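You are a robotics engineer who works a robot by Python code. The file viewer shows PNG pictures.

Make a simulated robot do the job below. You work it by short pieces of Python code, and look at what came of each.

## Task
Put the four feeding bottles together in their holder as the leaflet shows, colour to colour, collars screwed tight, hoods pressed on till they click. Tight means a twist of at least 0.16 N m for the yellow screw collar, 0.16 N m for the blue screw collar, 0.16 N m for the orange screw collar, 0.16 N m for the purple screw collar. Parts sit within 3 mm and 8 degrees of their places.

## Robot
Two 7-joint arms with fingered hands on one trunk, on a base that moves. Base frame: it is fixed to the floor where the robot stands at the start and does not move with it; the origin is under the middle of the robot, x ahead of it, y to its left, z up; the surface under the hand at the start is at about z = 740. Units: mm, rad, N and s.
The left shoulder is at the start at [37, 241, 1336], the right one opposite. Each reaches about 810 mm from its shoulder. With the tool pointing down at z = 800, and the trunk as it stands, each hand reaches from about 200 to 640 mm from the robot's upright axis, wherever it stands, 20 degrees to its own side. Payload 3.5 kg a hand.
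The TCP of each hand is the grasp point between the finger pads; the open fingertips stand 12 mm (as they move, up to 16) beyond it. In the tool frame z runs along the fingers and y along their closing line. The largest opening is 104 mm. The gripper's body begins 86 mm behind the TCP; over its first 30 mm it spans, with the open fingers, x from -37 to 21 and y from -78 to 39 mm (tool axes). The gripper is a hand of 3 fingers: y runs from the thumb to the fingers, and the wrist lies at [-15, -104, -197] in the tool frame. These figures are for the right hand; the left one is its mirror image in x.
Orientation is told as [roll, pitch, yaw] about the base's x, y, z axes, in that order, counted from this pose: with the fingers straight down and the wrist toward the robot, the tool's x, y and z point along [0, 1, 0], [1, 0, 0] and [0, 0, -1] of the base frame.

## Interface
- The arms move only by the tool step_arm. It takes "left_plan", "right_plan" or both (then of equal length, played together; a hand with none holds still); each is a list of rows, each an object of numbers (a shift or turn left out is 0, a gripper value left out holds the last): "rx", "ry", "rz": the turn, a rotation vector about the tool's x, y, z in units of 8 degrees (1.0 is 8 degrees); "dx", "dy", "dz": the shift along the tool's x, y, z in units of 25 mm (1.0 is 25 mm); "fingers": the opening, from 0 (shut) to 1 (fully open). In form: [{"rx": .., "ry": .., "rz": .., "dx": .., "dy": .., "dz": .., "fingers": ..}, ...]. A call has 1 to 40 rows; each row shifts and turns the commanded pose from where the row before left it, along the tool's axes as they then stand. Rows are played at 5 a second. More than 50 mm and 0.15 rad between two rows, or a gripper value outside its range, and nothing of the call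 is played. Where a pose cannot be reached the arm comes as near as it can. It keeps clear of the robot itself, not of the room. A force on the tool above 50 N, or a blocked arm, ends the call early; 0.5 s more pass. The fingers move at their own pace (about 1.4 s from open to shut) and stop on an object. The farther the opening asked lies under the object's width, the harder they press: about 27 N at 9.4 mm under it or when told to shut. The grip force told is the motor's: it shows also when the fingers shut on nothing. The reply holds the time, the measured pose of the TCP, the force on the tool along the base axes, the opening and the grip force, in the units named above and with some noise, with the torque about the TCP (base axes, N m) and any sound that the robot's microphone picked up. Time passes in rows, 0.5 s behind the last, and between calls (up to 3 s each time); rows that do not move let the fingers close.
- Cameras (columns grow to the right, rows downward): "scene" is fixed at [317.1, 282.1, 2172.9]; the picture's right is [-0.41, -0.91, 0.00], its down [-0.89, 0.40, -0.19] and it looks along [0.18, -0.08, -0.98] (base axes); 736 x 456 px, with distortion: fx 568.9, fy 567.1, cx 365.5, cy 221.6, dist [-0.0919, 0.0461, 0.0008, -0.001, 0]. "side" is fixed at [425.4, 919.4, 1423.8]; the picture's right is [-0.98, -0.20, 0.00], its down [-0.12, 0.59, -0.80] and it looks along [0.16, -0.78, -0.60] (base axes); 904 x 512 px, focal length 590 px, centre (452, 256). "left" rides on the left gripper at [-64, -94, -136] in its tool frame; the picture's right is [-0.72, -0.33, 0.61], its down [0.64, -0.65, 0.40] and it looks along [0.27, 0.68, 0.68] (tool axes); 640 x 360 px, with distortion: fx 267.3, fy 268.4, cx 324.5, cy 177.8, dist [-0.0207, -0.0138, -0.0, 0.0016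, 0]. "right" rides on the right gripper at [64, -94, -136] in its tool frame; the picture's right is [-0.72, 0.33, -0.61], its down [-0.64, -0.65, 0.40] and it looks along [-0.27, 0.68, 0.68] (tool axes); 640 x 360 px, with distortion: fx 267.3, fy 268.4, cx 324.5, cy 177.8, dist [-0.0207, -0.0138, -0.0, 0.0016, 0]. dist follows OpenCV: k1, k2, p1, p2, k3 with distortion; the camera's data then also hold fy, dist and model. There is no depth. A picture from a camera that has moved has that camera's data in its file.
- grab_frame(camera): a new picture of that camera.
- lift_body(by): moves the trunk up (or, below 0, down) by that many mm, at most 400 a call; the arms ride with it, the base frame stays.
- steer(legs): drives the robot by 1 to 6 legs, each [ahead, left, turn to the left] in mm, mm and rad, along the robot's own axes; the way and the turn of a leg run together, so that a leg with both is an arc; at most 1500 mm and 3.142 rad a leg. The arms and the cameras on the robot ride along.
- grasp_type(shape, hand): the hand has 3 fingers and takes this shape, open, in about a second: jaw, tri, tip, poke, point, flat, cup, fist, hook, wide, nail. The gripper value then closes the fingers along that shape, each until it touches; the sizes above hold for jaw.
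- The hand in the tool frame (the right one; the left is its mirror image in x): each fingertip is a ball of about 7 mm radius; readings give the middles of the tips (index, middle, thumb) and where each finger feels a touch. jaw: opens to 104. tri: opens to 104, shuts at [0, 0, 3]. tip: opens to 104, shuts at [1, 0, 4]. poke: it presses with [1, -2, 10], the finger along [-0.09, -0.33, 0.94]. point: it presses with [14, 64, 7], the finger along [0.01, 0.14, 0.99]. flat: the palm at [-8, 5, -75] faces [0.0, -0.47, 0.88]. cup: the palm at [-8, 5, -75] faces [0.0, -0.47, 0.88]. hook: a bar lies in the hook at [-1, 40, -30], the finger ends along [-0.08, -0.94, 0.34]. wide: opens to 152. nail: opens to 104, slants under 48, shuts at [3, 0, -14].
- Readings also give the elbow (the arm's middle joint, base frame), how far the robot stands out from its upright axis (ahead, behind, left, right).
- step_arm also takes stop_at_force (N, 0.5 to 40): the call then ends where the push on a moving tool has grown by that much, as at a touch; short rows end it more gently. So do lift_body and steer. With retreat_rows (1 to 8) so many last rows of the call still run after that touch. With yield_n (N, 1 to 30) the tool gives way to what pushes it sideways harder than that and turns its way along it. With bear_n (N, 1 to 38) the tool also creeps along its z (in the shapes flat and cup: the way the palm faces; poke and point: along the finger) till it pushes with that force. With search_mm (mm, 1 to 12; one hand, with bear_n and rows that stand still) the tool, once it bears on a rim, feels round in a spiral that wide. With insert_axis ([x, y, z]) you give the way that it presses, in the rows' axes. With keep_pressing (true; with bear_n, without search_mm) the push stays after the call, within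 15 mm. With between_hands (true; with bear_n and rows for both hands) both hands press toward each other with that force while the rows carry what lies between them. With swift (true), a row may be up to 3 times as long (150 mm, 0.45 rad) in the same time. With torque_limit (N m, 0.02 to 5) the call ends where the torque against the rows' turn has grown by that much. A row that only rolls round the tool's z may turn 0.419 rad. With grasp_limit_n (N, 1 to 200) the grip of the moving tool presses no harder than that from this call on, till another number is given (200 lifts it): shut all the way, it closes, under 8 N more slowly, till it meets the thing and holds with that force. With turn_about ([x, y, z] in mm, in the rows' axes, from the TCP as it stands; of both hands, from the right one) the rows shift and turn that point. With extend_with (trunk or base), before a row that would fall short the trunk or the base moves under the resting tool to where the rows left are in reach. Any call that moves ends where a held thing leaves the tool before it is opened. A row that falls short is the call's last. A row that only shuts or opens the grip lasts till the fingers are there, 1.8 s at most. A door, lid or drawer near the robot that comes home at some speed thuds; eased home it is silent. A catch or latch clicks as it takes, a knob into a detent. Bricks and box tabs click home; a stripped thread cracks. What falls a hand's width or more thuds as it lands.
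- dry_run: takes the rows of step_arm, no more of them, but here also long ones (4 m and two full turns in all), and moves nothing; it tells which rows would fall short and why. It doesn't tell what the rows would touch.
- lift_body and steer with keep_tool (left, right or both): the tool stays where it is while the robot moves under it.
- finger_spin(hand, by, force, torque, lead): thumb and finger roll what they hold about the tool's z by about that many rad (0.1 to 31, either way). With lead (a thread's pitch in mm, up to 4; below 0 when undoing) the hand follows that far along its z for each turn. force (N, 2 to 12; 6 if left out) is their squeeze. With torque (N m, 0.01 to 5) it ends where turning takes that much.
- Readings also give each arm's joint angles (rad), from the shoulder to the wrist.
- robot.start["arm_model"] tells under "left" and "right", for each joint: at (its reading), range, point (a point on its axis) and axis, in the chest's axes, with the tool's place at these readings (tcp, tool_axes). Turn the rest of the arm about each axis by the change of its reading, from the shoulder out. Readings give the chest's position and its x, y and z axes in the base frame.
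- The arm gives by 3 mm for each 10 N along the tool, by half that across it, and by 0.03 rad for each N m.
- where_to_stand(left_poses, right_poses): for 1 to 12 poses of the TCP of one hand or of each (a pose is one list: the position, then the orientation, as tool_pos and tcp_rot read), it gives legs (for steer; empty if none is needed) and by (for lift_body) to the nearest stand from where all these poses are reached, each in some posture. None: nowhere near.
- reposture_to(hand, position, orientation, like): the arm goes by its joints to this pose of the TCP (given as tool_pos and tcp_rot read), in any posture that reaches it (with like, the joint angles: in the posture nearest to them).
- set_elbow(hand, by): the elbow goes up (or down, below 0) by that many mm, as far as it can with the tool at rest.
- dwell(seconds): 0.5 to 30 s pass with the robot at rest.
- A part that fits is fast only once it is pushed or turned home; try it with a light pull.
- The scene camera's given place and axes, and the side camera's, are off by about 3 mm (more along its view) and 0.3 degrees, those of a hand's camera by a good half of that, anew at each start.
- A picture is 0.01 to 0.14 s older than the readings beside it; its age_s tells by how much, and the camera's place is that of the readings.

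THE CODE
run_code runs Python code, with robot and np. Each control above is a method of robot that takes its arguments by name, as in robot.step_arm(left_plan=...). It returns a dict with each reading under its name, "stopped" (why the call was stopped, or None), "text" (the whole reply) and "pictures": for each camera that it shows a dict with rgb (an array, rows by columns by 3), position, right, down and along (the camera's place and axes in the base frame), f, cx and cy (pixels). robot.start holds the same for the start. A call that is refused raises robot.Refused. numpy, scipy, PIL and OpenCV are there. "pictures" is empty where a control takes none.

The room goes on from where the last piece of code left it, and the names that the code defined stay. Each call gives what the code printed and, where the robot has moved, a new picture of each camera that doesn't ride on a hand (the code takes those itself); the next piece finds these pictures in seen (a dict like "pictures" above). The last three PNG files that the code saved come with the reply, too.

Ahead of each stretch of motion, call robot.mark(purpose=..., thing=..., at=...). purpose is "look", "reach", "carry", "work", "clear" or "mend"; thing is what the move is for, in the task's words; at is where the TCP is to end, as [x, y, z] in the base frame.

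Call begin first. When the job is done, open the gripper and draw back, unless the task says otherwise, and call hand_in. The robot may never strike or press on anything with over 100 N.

Request:
begin()

```text
The code runs in /workdir/runs/start0.
clock: 0.0
left_tool_pos: [372.8, 334.1, 1070.8]
left_tcp_rot: [0.0, 0.0, 0.001]
left_contact_force: [0.3, -0.4, 1.2]
left_wrist_torque: [0.02, -0.01, -0.06]
left_finger_gap: 103.8
left_grip_force: 0.0
left_shape: jaw
left_fingertips: [[-5.7, 58.4, 2.9], [11.0, 59.5, 3.8], [0.0, -59.0, 1.7]]
left_joint angles: [-0.031, 0.895, 0.124, 2.398, 0.724, -1.52, 0.552]
left_elbow: [50.6, 479.3, 1148.6]
right_tool_pos: [397.4, -97.8, 1083.8]
right_tcp_rot: [-0.002, -0.001, -0.001]
right_contact_force: [-0.4, -0.1, -0.9]
right_wrist_torque: [0.01, -0.01, 0.01]
right_finger_gap: 103.5
right_grip_force: 0.1
right_shape: jaw
right_fingertips: [[6.8, 58.2, 3.8], [-10.8, 58.9, 4.4], [-0.2, -59.2, 2.4]]
right_joint angles: [0.349, -0.079, -0.475, 2.293, -0.244, -2.005, 0.325]
right_elbow: [150.5, -202.3, 1059.4]
trunk travel left (down, up): [-431.0, 323.0]
robot x, y, heading: [-1.7, -2.0, -0.004]
stands out: [474.0, 240.0, 556.0, 297.0]
chest position: [16.3, -0.5, 1336.8]
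chest axes: [[0.9989, 0.0, -0.0469], [0.0, 1.0, 0.0], [0.0469, 0.0, 0.9989]]
at 0 s; pictures: scene, side
```

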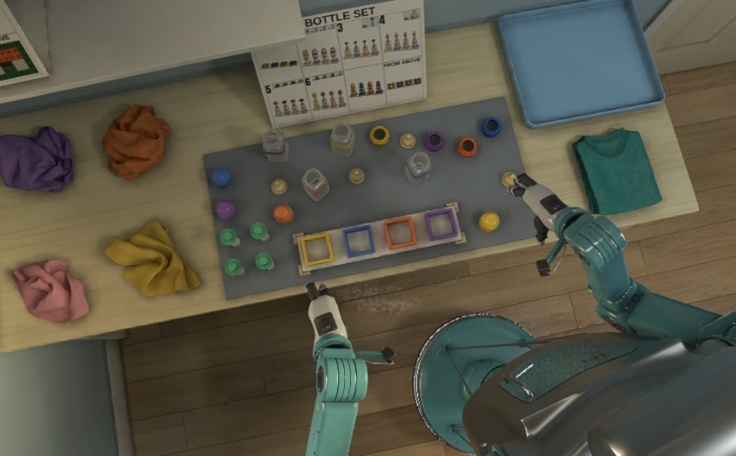

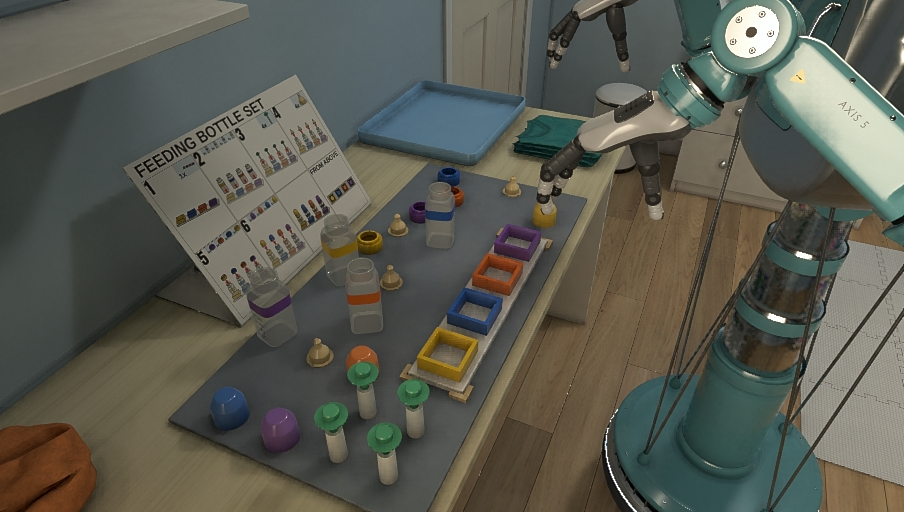

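```python
import numpy as np, cv2, json
from PIL import Image
print(robot.start.keys())
print(robot.start['text'] if 'text' in robot.start else '')
P=robot.start['pictures']
for k,v in P.items():
    print(k,{a:(b if a!='rgb' else b.shape) for a,b in v.items()})
print(robot.start['arm_model'])
def up(img,box,s,name):
    x0,y0,x1,y1=box
    im=Image.fromarray(img[y0:y1,x0:x1]).resize(((x1-x0)*s,(y1-y0)*s),Image.LANCZOS); im.save(name)
up(P['scene']['rgb'],(240,0,440,135),6,'a.png')
up(P['side']['rgb'],(115,65,385,335),4,'b.png')
r=robot.grab_frame(camera='right'); print(r.keys())
l=robot.grab_frame(camera='left')
im=np.vstack([l['pictures']['left']['rgb'],r['pictures']['right']['rgb']])
Image.fromarray(im).resize((1280,1440),Image.LANCZOS).save('c.png')
```

```text
dict_keys(['stopped', 'text', 'clock', 'left_tool_pos', 'left_tcp_rot', 'left_contact_force', 'left_wrist_torque', 'left_finger_gap', 'left_grip_force', 'left_shape', 'left_fingertips', 'left_joint angles', 'left_elbow', 'right_tool_pos', 'right_tcp_rot', 'right_contact_force', 'right_wrist_torque', 'right_finger_gap', 'right_grip_force', 'right_shape', 'right_fingertips', 'right_joint angles', 'right_elbow', 'trunk travel left (down, up)', 'robot x, y, heading', 'stands out', 'chest position', 'chest axes', 'pictures', 'arm_model'])
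clock: 0.0
left_tool_pos: [372.8, 334.1, 1070.8]
left_tcp_rot: [0.0, 0.0, 0.001]
left_contact_force: [0.3, -0.4, 1.2]
left_wrist_torque: [0.02, -0.01, -0.06]
left_finger_gap: 103.8
left_grip_force: 0.0
left_shape: jaw
left_fingertips: [[-5.7, 58.4, 2.9], [11.0, 59.5, 3.8], [0.0, -59.0, 1.7]]
left_joint angles: [-0.031, 0.895, 0.124, 2.398, 0.724, -1.52, 0.552]
left_elbow: [50.6, 479.3, 1148.6]
right_tool_pos: [397.4, -97.8, 1083.8]
right_tcp_rot: [-0.002, -0.001, -0.001]
right_contact_force: [-0.4, -0.1, -0.9]
right_wrist_torque: [0.01, -0.01, 0.01]
right_finger_gap: 103.5
right_grip_force: 0.1
right_shape: jaw
right_fingertips: [[6.8, 58.2, 3.8], [-10.8, 58.9, 4.4], [-0.2, -59.2, 2.4]]
right_joint angles: [0.349, -0.079, -0.475, 2.293, -0.244, -2.005, 0.325]
right_elbow: [150.5, -202.3, 1059.4]
trunk travel left (down, up): [-431.0, 323.0]
robot x, y, heading: [-1.7, -2.0, -0.004]
stands out: [474.0, 240.0, 556.0, 297.0]
chest position: [16.3, -0.5, 1336.8]
chest axes: [[0.9989, 0.0, -0.0469], [0.0, 1.0, 0.0], [0.0469, 0.0, 0.9989]]
scene {'position': array([ 317.1,  282.1, 2172.9]), 'right': array([-0.4118, -0.9113,  0.    ]), 'down': array([-0.8938,  0.4039, -0.1948]), 'along': array([ 0.1775, -0.0802, -0.9808]), 'f': 568.9, 'cx': 365.5, 'cy': 221.6, 'fy': 567.1, 'dist': array([-0.0919,  0.0461,  0.0008, -0.001 ,  0.    ]), 'model': 'radial', 'age_s': 0.029, 'rgb': (456, 736, 3)}
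right {'position': array([ 302.7,  -33.5, 1219.3]), 'right': array([ 0.3282, -0.718 ,  0.6138]), 'down': array([-0.6515, -0.6426, -0.4033]), 'along': array([ 0.684 , -0.2675, -0.6786]), 'f': 267.3, 'cx': 324.5, 'cy': 177.8, 'fy': 268.4, 'dist': array([-0.0207, -0.0138, -0.    ,  0.0016,  0.    ]), 'model': 'radial', 'age_s': 0.026, 'rgb': (360, 640, 3)}
left {'position': array([ 279.2,  271.2, 1206.5]), 'right': array([-0.3276, -0.7183, -0.6139]), 'down': array([-0.6511,  0.6424, -0.4042]), 'along': array([ 0.6847,  0.2672, -0.6781]), 'f': 267.3, 'cx': 324.5, 'cy': 177.8, 'fy': 268.4, 'dist': array([-0.0207, -0.0138, -0.    ,  0.0016,  0.    ]), 'model': 'radial', 'age_s': 0.045, 'rgb': (360, 640, 3)}
side {'position': array([ 425.4,  919.4, 1423.8]), 'right': array([-0.9794, -0.2021,  0.    ]), 'down': array([-0.1221,  0.5915, -0.7971]), 'along': array([ 0.1611, -0.7806, -0.6039]), 'f': 590.2, 'cx': 452.0, 'cy': 256.0, 'age_s': 0.023, 'rgb': (512, 904, 3)}
{'left': {'at': [-0.03089, 0.89483, 0.12305, 2.39878, 0.72396, -1.52018, 0.55065], 'range': [[-1.15192, 2.96706], [-0.40143, 2.56563], [-2.56563, 2.56563], [0.03491, 2.51327], [-2.86234, 2.86234], [-2.00713, 2.00713], [-3.00197, 3.00197]], 'point': [[20.0, 173.5, 0.0], [20.0, 240.5, 0.0], [18.3, 311.1, -56.6], [42.8, 478.0, -186.7], [124.7, 448.2, -152.6], [254.8, 349.3, -57.0], [289.9, 349.3, -99.4]], 'axis': [[0.0, -1.0, 0.0], [0.9995, 0.0, -0.0309], [0.0193, -0.7801, 0.6254], [0.0988, -0.6209, -0.7776], [-0.6872, 0.5226, -0.5046], [-0.4026, -0.8522, -0.3342], [-0.6386, -0.0001, 0.7695]], 'slides': [False, False, False, False, False, False, False], 'tcp': [368.3, 334.2, -249.2], 'tool_axes': [[-0.0001, 1.0, 0.0], [0.9989, 0.0001, 0.0469], [0.0469, 0.0, -0.9989]]}, 'right': {'at': [0.34837, -0.07906, -0.47403, 2.29319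, -0.24452, -2.00503, 0.32428], 'range': [[-1.15192, 2.96706], [-0.40143, 2.56563], [-2.56563, 2.56563], [0.03491, 2.51327], [-2.86234, 2.86234], [-2.00713, 2.00713], [-3.00197, 3.00197]], 'point': [[20.0, -173.5, 0.0], [20.0, -240.5, 0.0], [50.8, -233.4, -84.8], [146.3, -203.6, -272.9], [204.3, -167.5, -208.9], [278.8, -112.8, -43.7], [313.9, -112.8, -86.0]], 'axis': [[0.0, -1.0, 0.0], [-0.9399, 0.0, -0.3414], [0.3404, 0.0789, -0.937], [0.453, -0.887, 0.0899], [0.3931, 0.2892, 0.8728], [0.2458, -0.9478, 0.2034], [0.6384, 0.0004, -0.7697]], 'slides': [False, False, False, False, False, False, False], 'tcp': [392.3, -97.6, -235.8], 'tool_axes': [[-0.0006, 1.0, 0.0001], [0.9989, 0.0005, 0.0466], [0.0466, 0.0001, -0.9989]]}}
dict_keys(['stopped', 'text', 'taken', 'pictures'])
at 0 s; pictures: a.png, b.png, c.png
```

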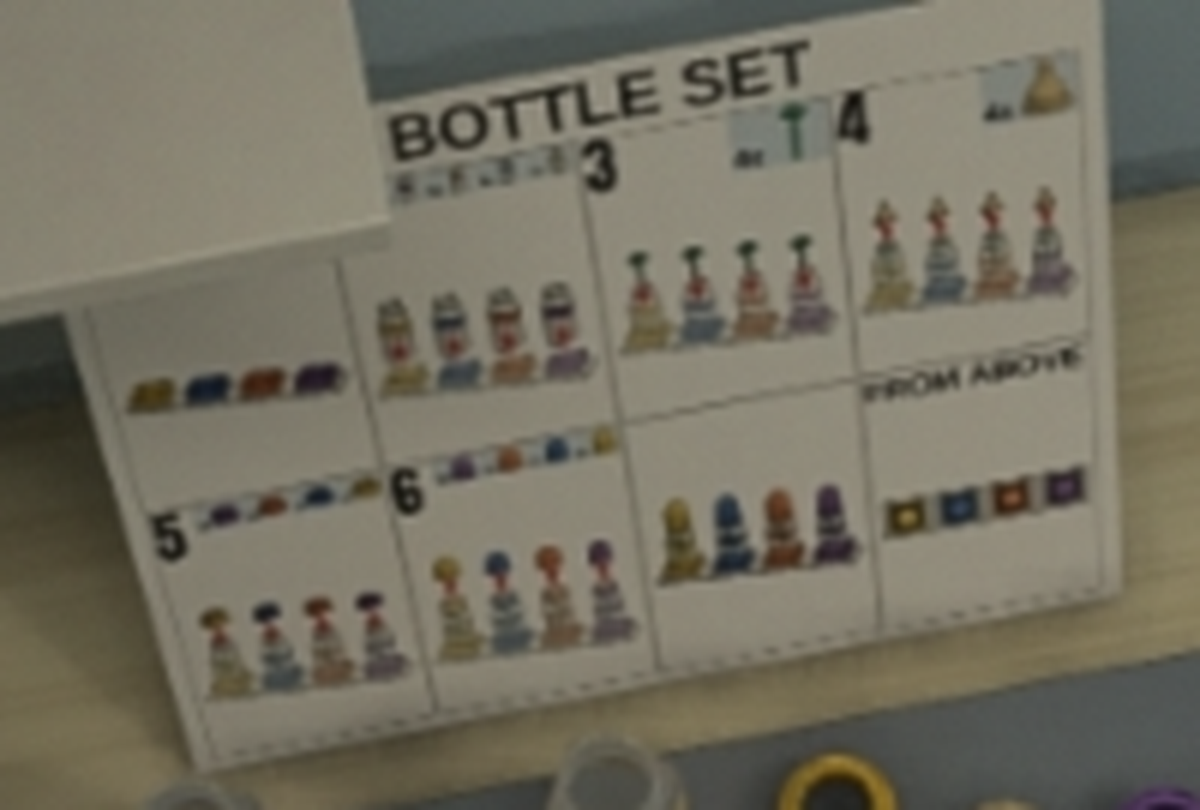

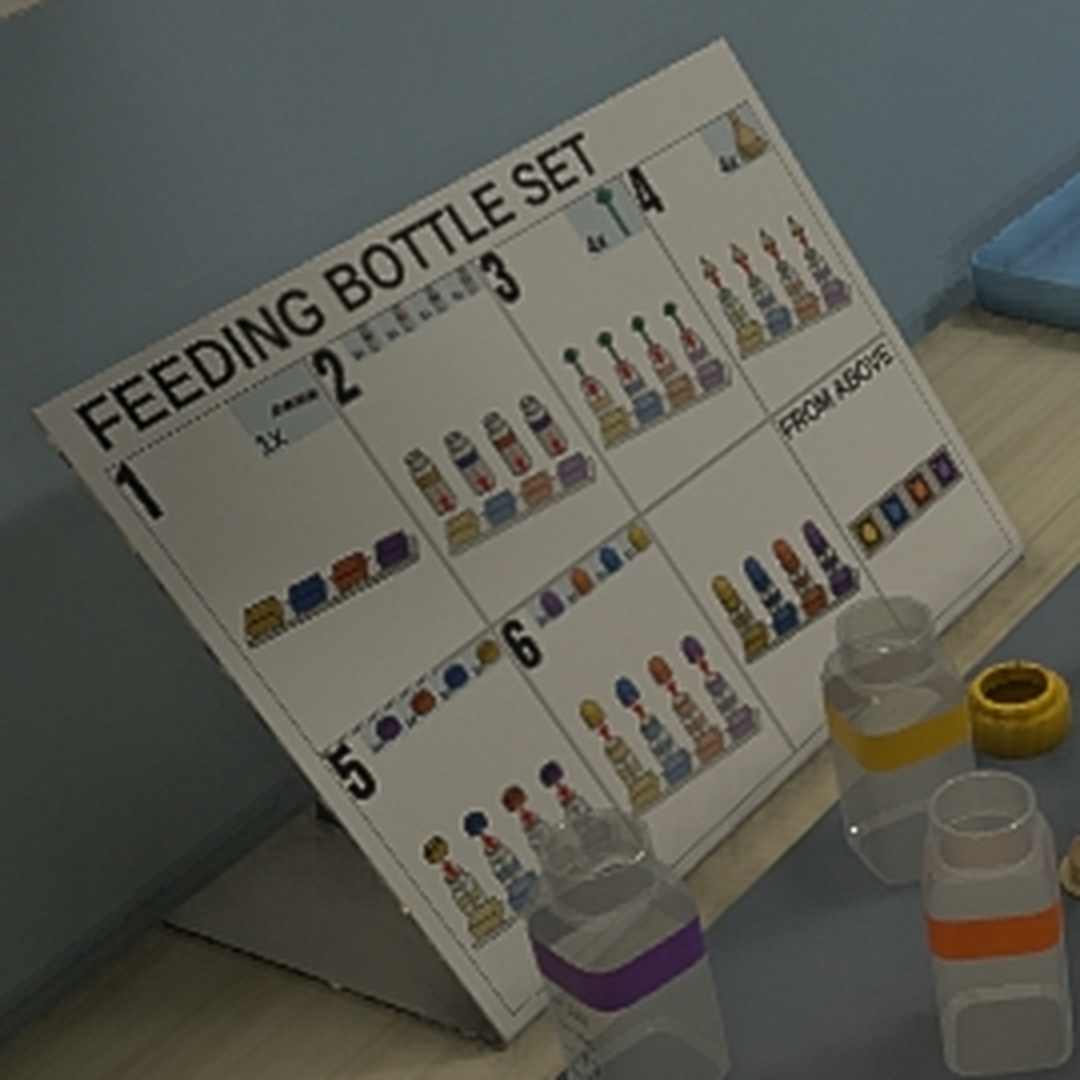

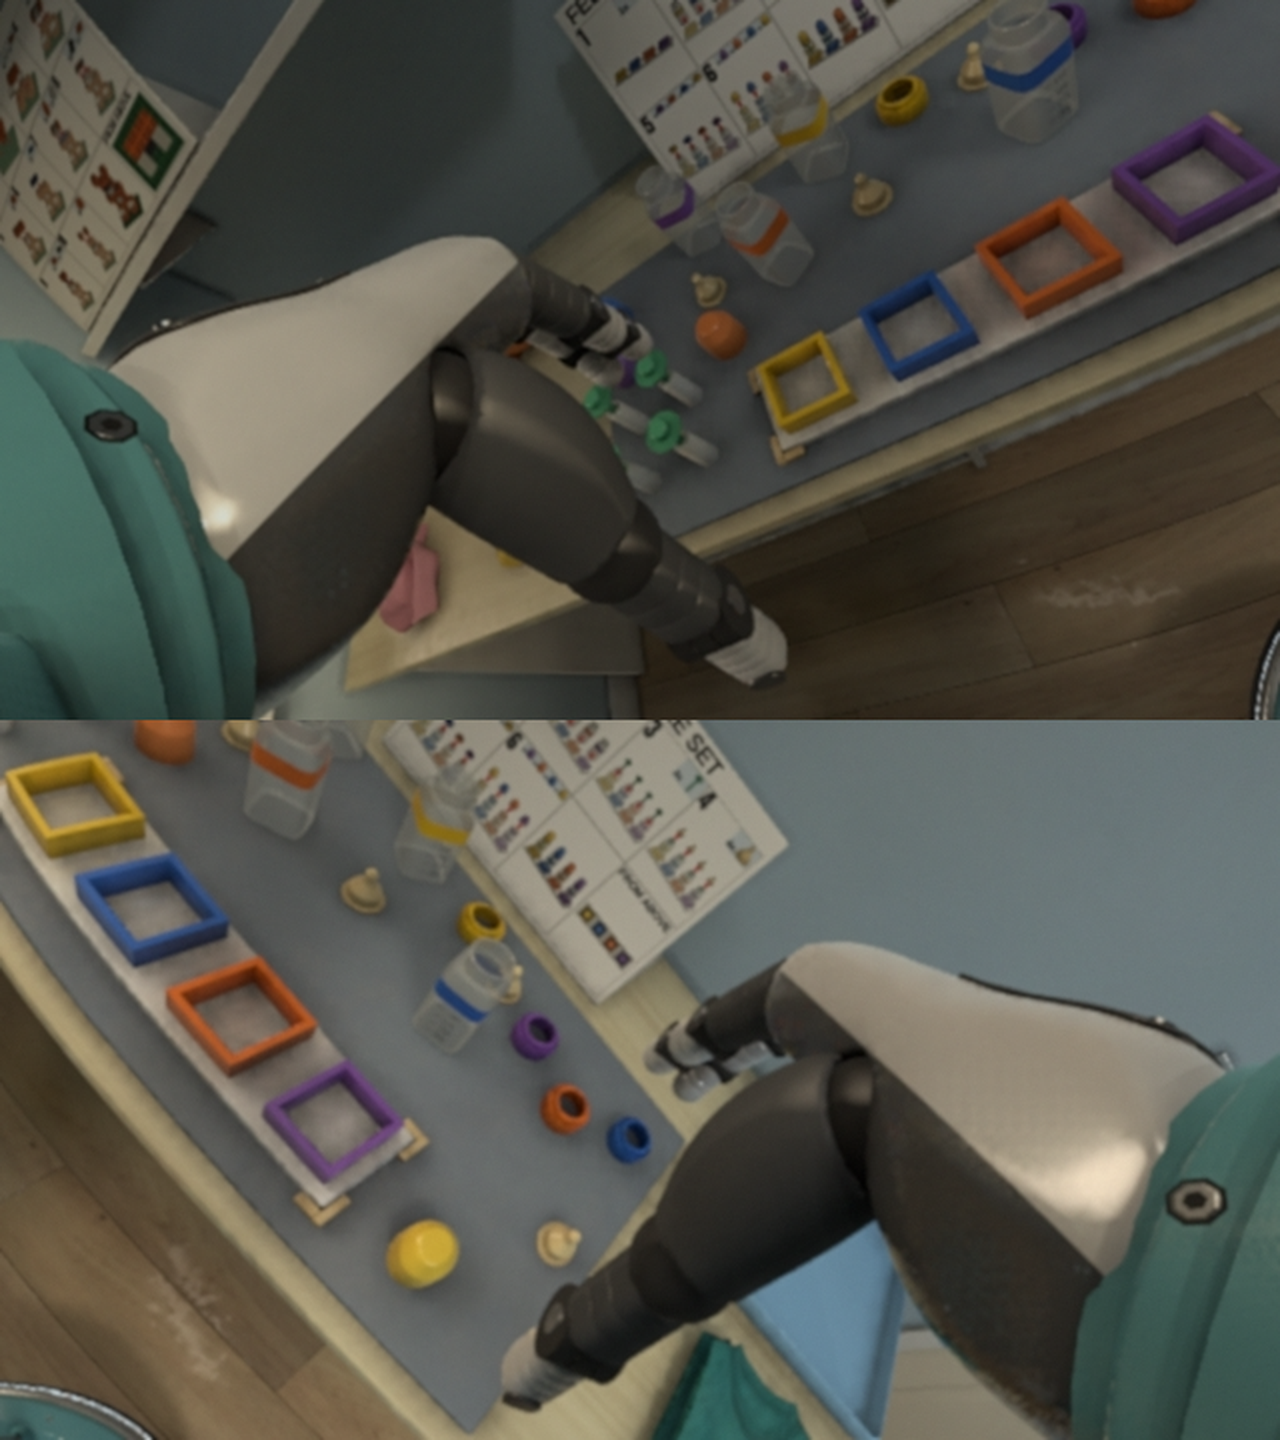

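```python
import time
def grab(cam,n=6):
    acc=[];
    for i in range(n):
        p=robot.grab_frame(camera=cam)['pictures'][cam]; acc.append(p['rgb'].astype(np.float32))
    p=dict(p); p['rgb']=np.clip(np.mean(acc,0)+.5,0,255).astype(np.uint8); return p
t=time.time()
C0={c:grab(c,10) for c in ['scene','side','left','right']}
print(time.time()-t)
def KD(c):
    K=np.array([[c['f'],0,c['cx']],[0,c.get('fy',c['f']),c['cy']],[0,0,1.]])
    D=np.array(c.get('dist',np.zeros(5)),float)
    R=np.array([c['right'],c['down'],c['along']],float)
    U,_,Vt=np.linalg.svd(R); R=U@Vt
    return K,D,R,np.array(c['position'],float)
def proj(c,X):
    K,D,R,p=KD(c); X=np.atleast_2d(np.array(X,float)); Y=(X-p)@R.T
    x=Y[:,0]/Y[:,2]; y=Y[:,1]/Y[:,2]; r2=x*x+y*y
    k=1+D[0]*r2+D[1]*r2*r2+D[4]*r2**3
    xd=x*k+2*D[2]*x*y+D[3]*(r2+2*x*x); yd=y*k+D[2]*(r2+2*y*y)+2*D[3]*x*y
    return np.stack([K[0,0]*xd+K[0,2],K[1,1]*yd+K[1,2]],1)
def ray(c,uv):
    K,D,R,p=KD(c)
    xy=cv2.undistortPointsIter(np.array([[uv]],float),K,D,None,None,(3,50,1e-10))[0,0]
    d=R.T@np.array([xy[0],xy[1],1]); return p,d/np.linalg.norm(d)
def onz(c,uv,z):
    p,d=ray(c,uv); return p+d*(z-p[2])/d[2]
def tri(obs):
    A=np.zeros((3,3));b=np.zeros(3);rs=[]
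    for c,uv in obs:
        p,d=ray(c,uv); M=np.eye(3)-np.outer(d,d);A+=M;b+=M@p;rs.append((p,M))
    X=np.linalg.solve(A,b); return X,[round(float(np.linalg.norm(M@(X-p))),1) for p,M in rs]
from PIL import ImageDraw
def zoom(c,box,s,name=None,pts=None,lines=None,gain=1.3,grid=True):
    x0,y0,x1,y1=box
    img=c['rgb'] if isinstance(c,dict) else c
    M=np.array([[s,0,(-x0+0.5)*s-0.5],[0,s,(-y0+0.5)*s-0.5]],float)
    o=cv2.warpAffine(img,M,(int((x1-x0)*s),int((y1-y0)*s)),flags=cv2.INTER_CUBIC)
    o=np.clip(o.astype(float)*gain,0,255).astype(np.uint8)
    im=Image.fromarray(o); d=ImageDraw.Draw(im)
    T=lambda u,v:((u-x0+0.5)*s-0.5,(v-y0+0.5)*s-0.5)
    if grid:
        st=10 if s>=5 else 20
        for u in range((x0//st+1)*st,x1,st):
            X=T(u,0)[0]; d.line([(X,0),(X,8)],fill=(255,255,0)); d.text((X-8,9),str(u),fill=(255,255,0))
        for v in range((y0//st+1)*st,y1,st):
            Y=T(0,v)[1]; d.line([(0,Y),(8,Y)],fill=(255,255,0)); d.text((10,Y-5),str(v),fill=(255,255,0))
    if pts is not None:
        for u,v in pts:
            X,Y=T(u,v); d.line([(X-4,Y),(X+4,Y)],fill=(255,0,0)); d.line([(X,Y-4),(X,Y+4)],fill=(255,0,0))
    if lines is not None:
        for L in lines:
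            d.line([T(u,v) for u,v in L],fill=(0,255,255))
    if name: im.save(name)
    return im
zoom(C0['side'],(170,290,500,512),4,'a.png')
zoom(C0['side'],(300,150,600,350),5,'b.png')
zoom(C0['scene'],(190,90,550,310),4,'c.png')
```

```text
32.341949701309204
at 0 s; pictures: a.png, b.png, c.png
```

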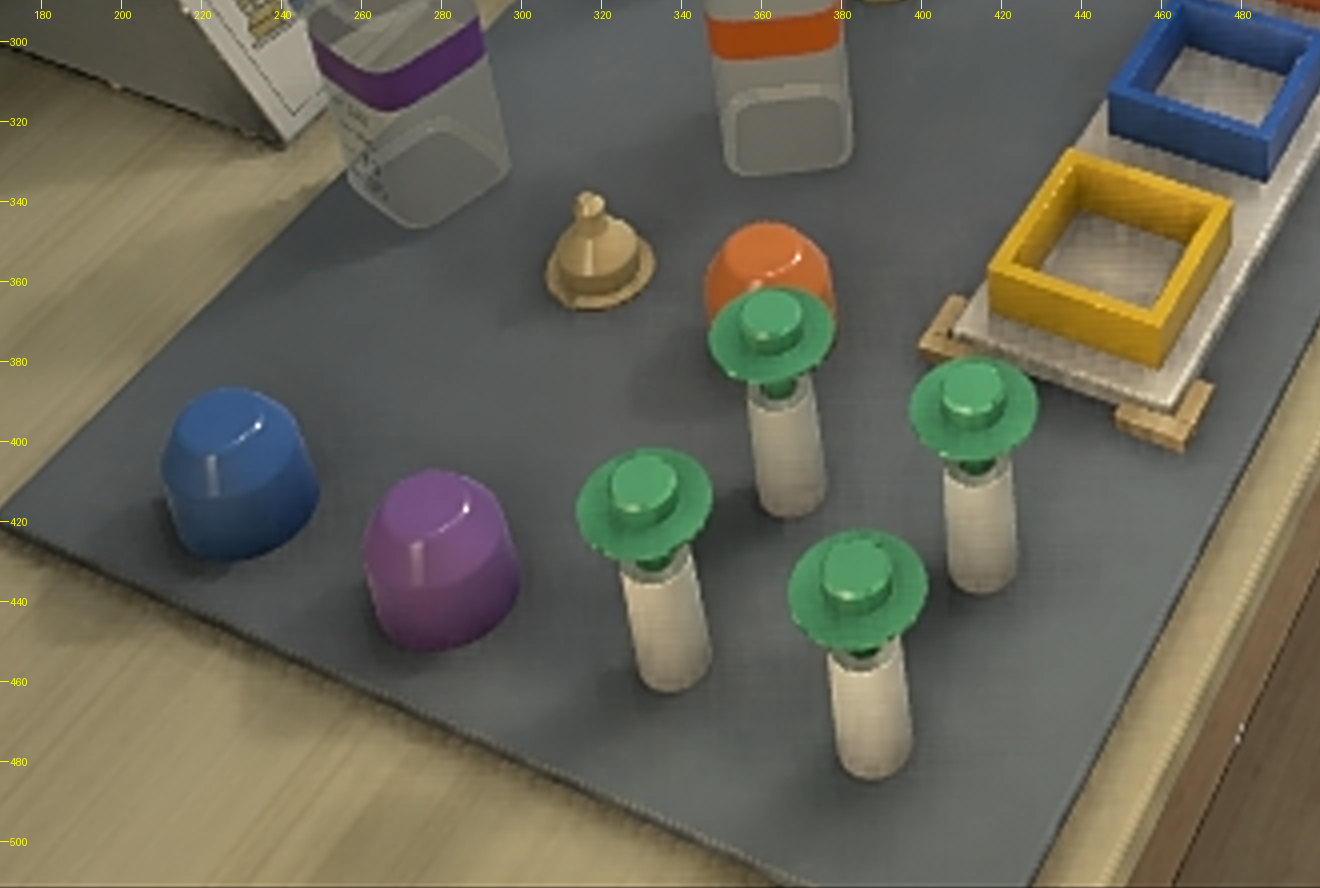

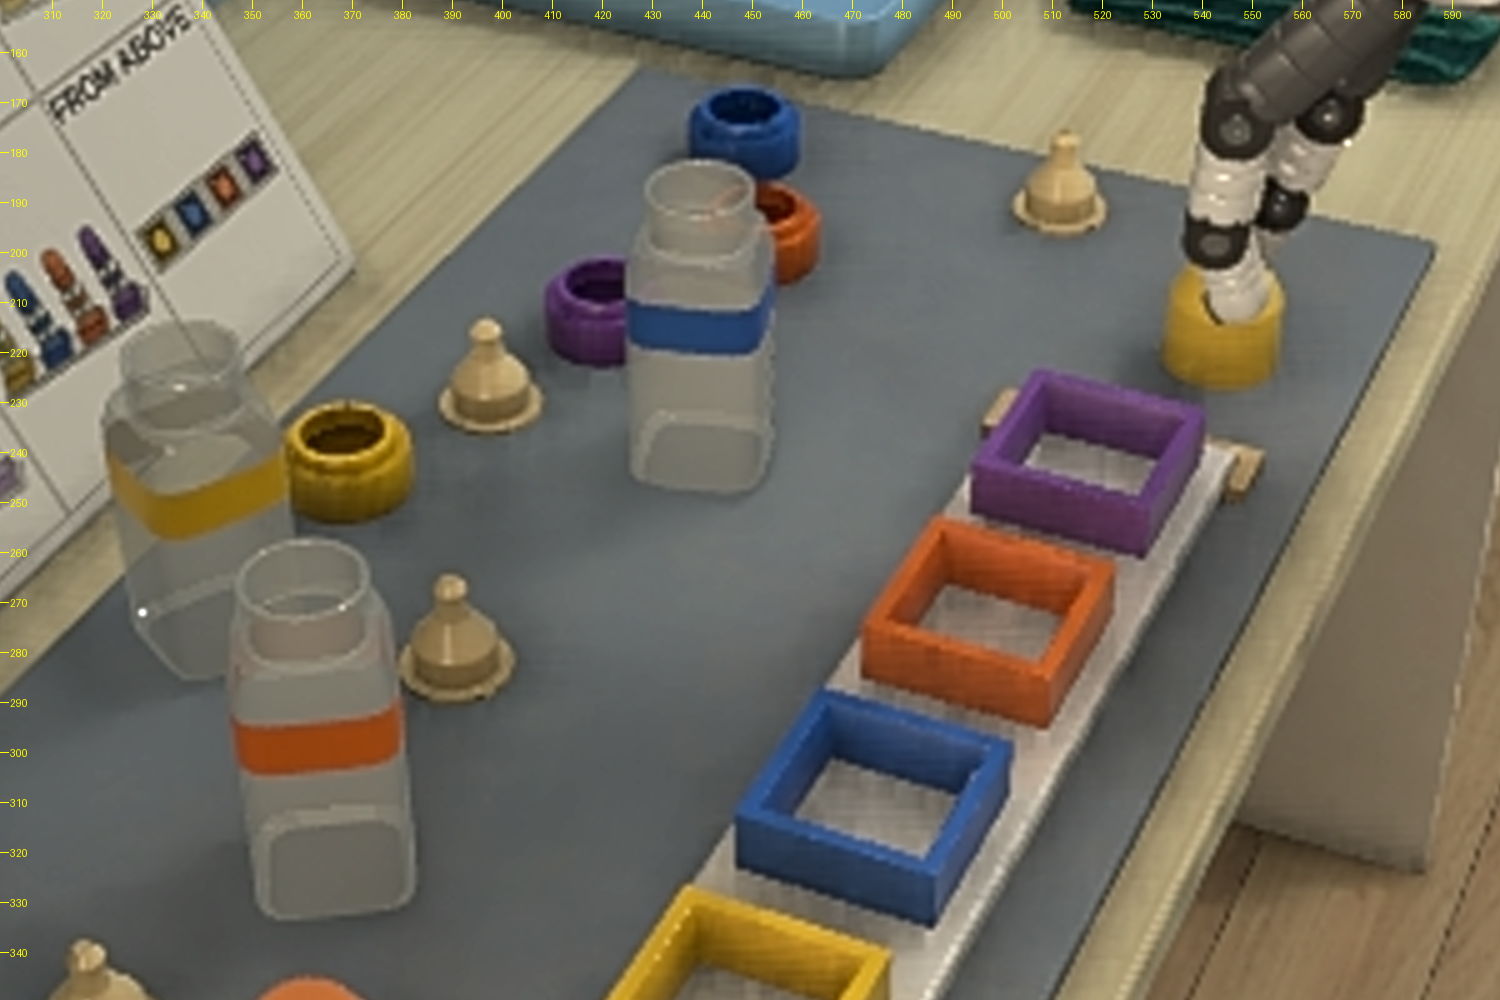

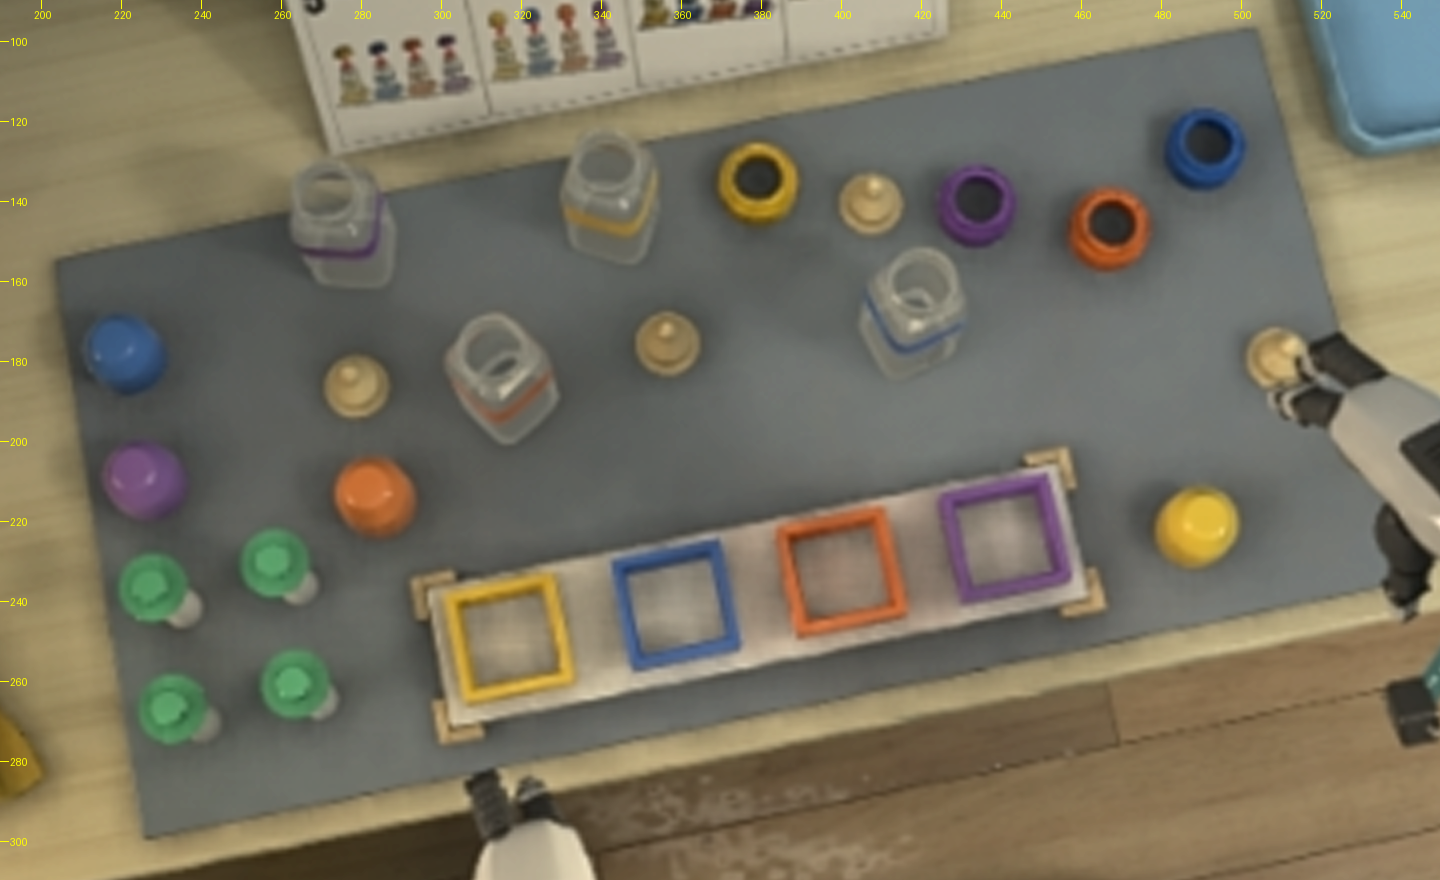

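```python
zoom(C0['side'],(395,215,565,410),7,'a.png')
zoom(C0['scene'],(285,195,475,285),8,'b.png')
zoom(C0['right'],(0,0,240,270),5,'c.png')
```

```text
at 0 s; pictures: a.png, b.png, c.png
```

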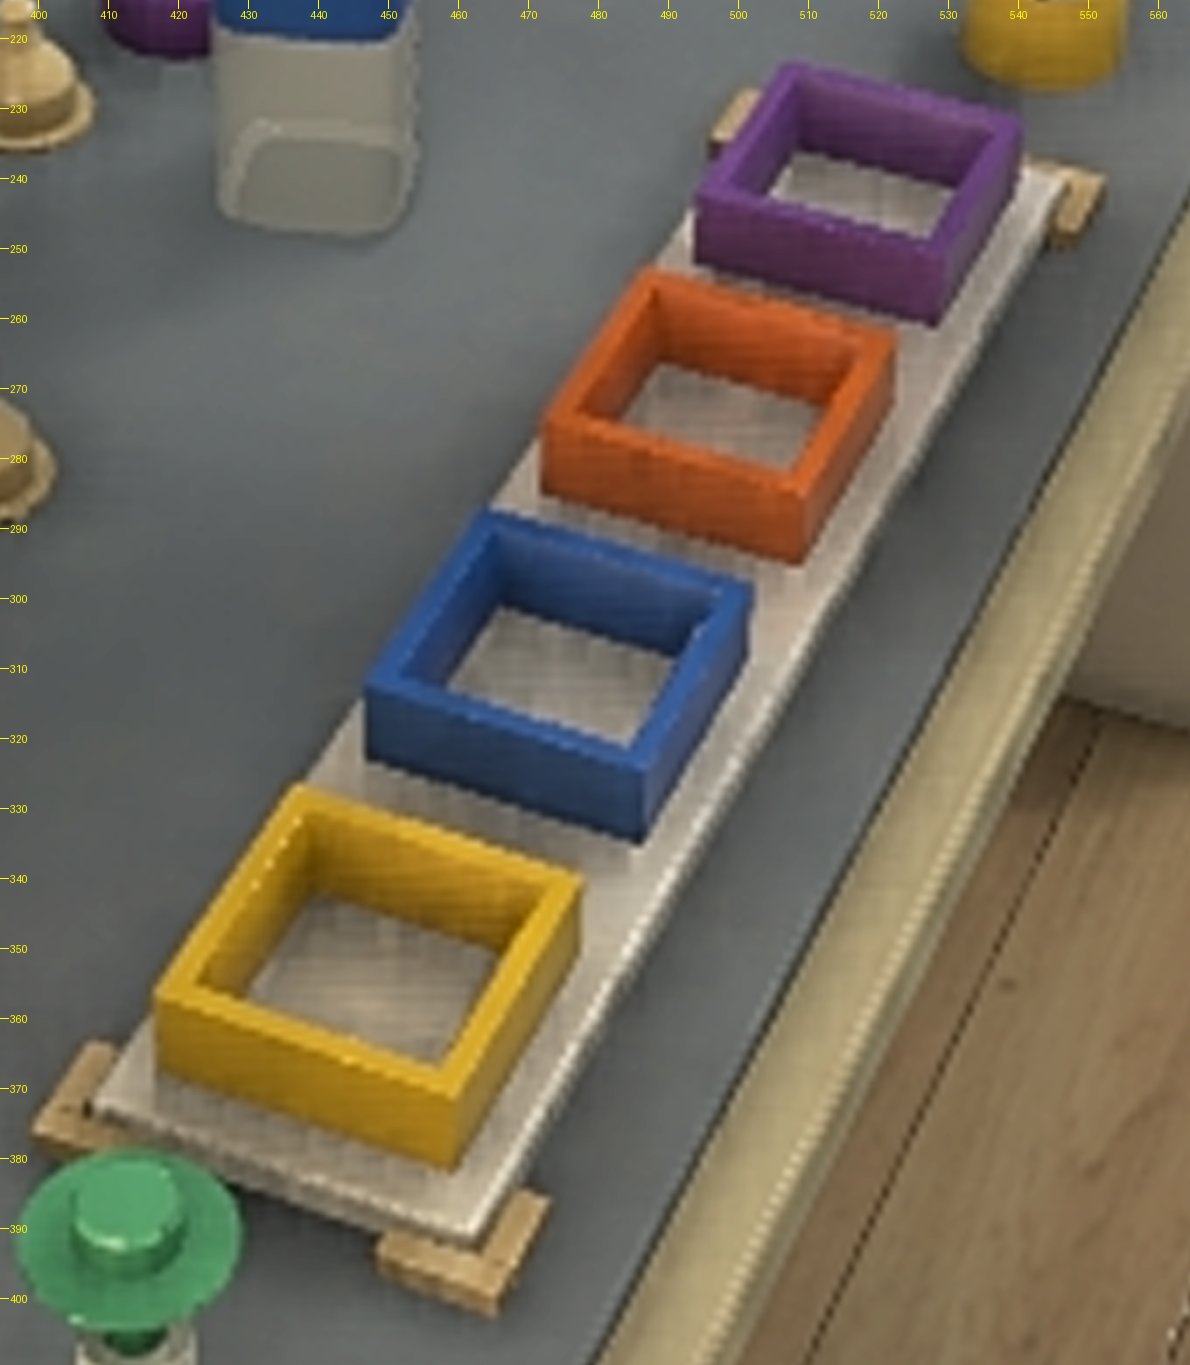

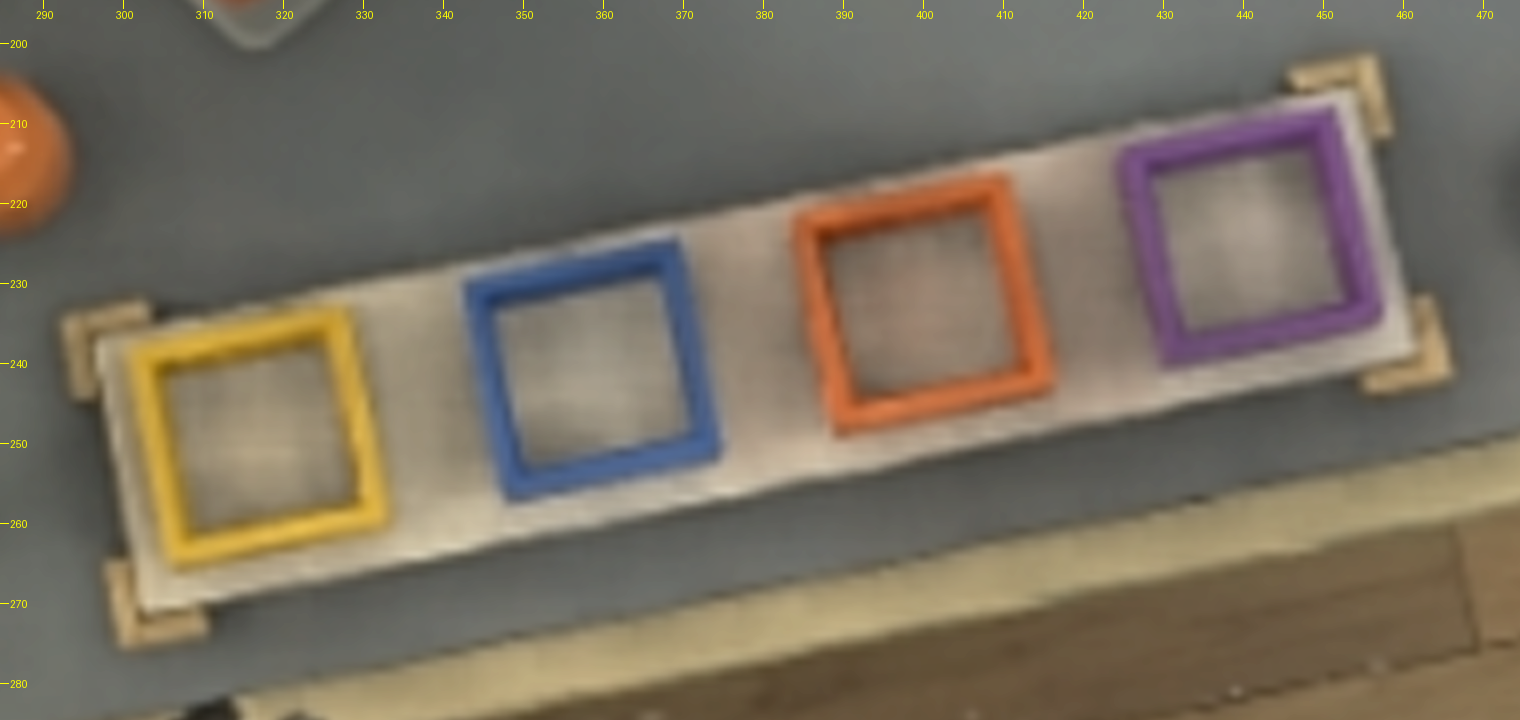

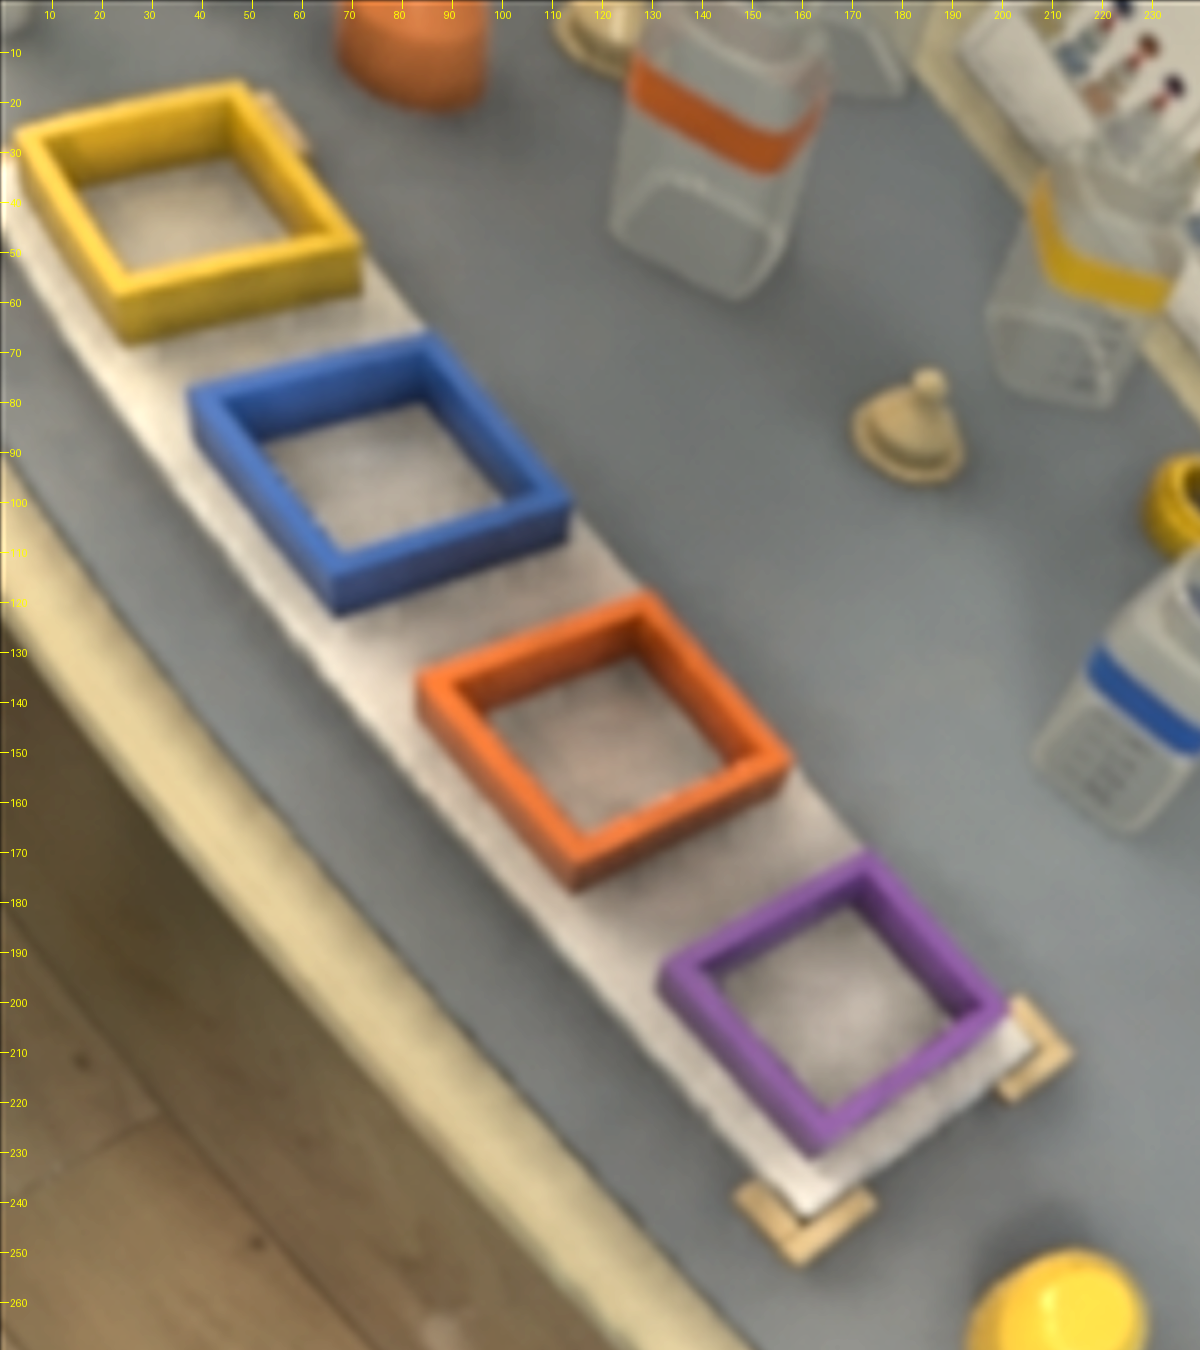

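```python
zoom(C0['left'],(360,40,640,250),5,'a.png',gain=1.6)
zoom(C0['right'],(160,20,360,300),5,'b.png')
zoom(C0['left'],(280,0,600,260),5,'c.png',gain=1.6)
```

```text
at 0 s; pictures: a.png, b.png, c.png
```

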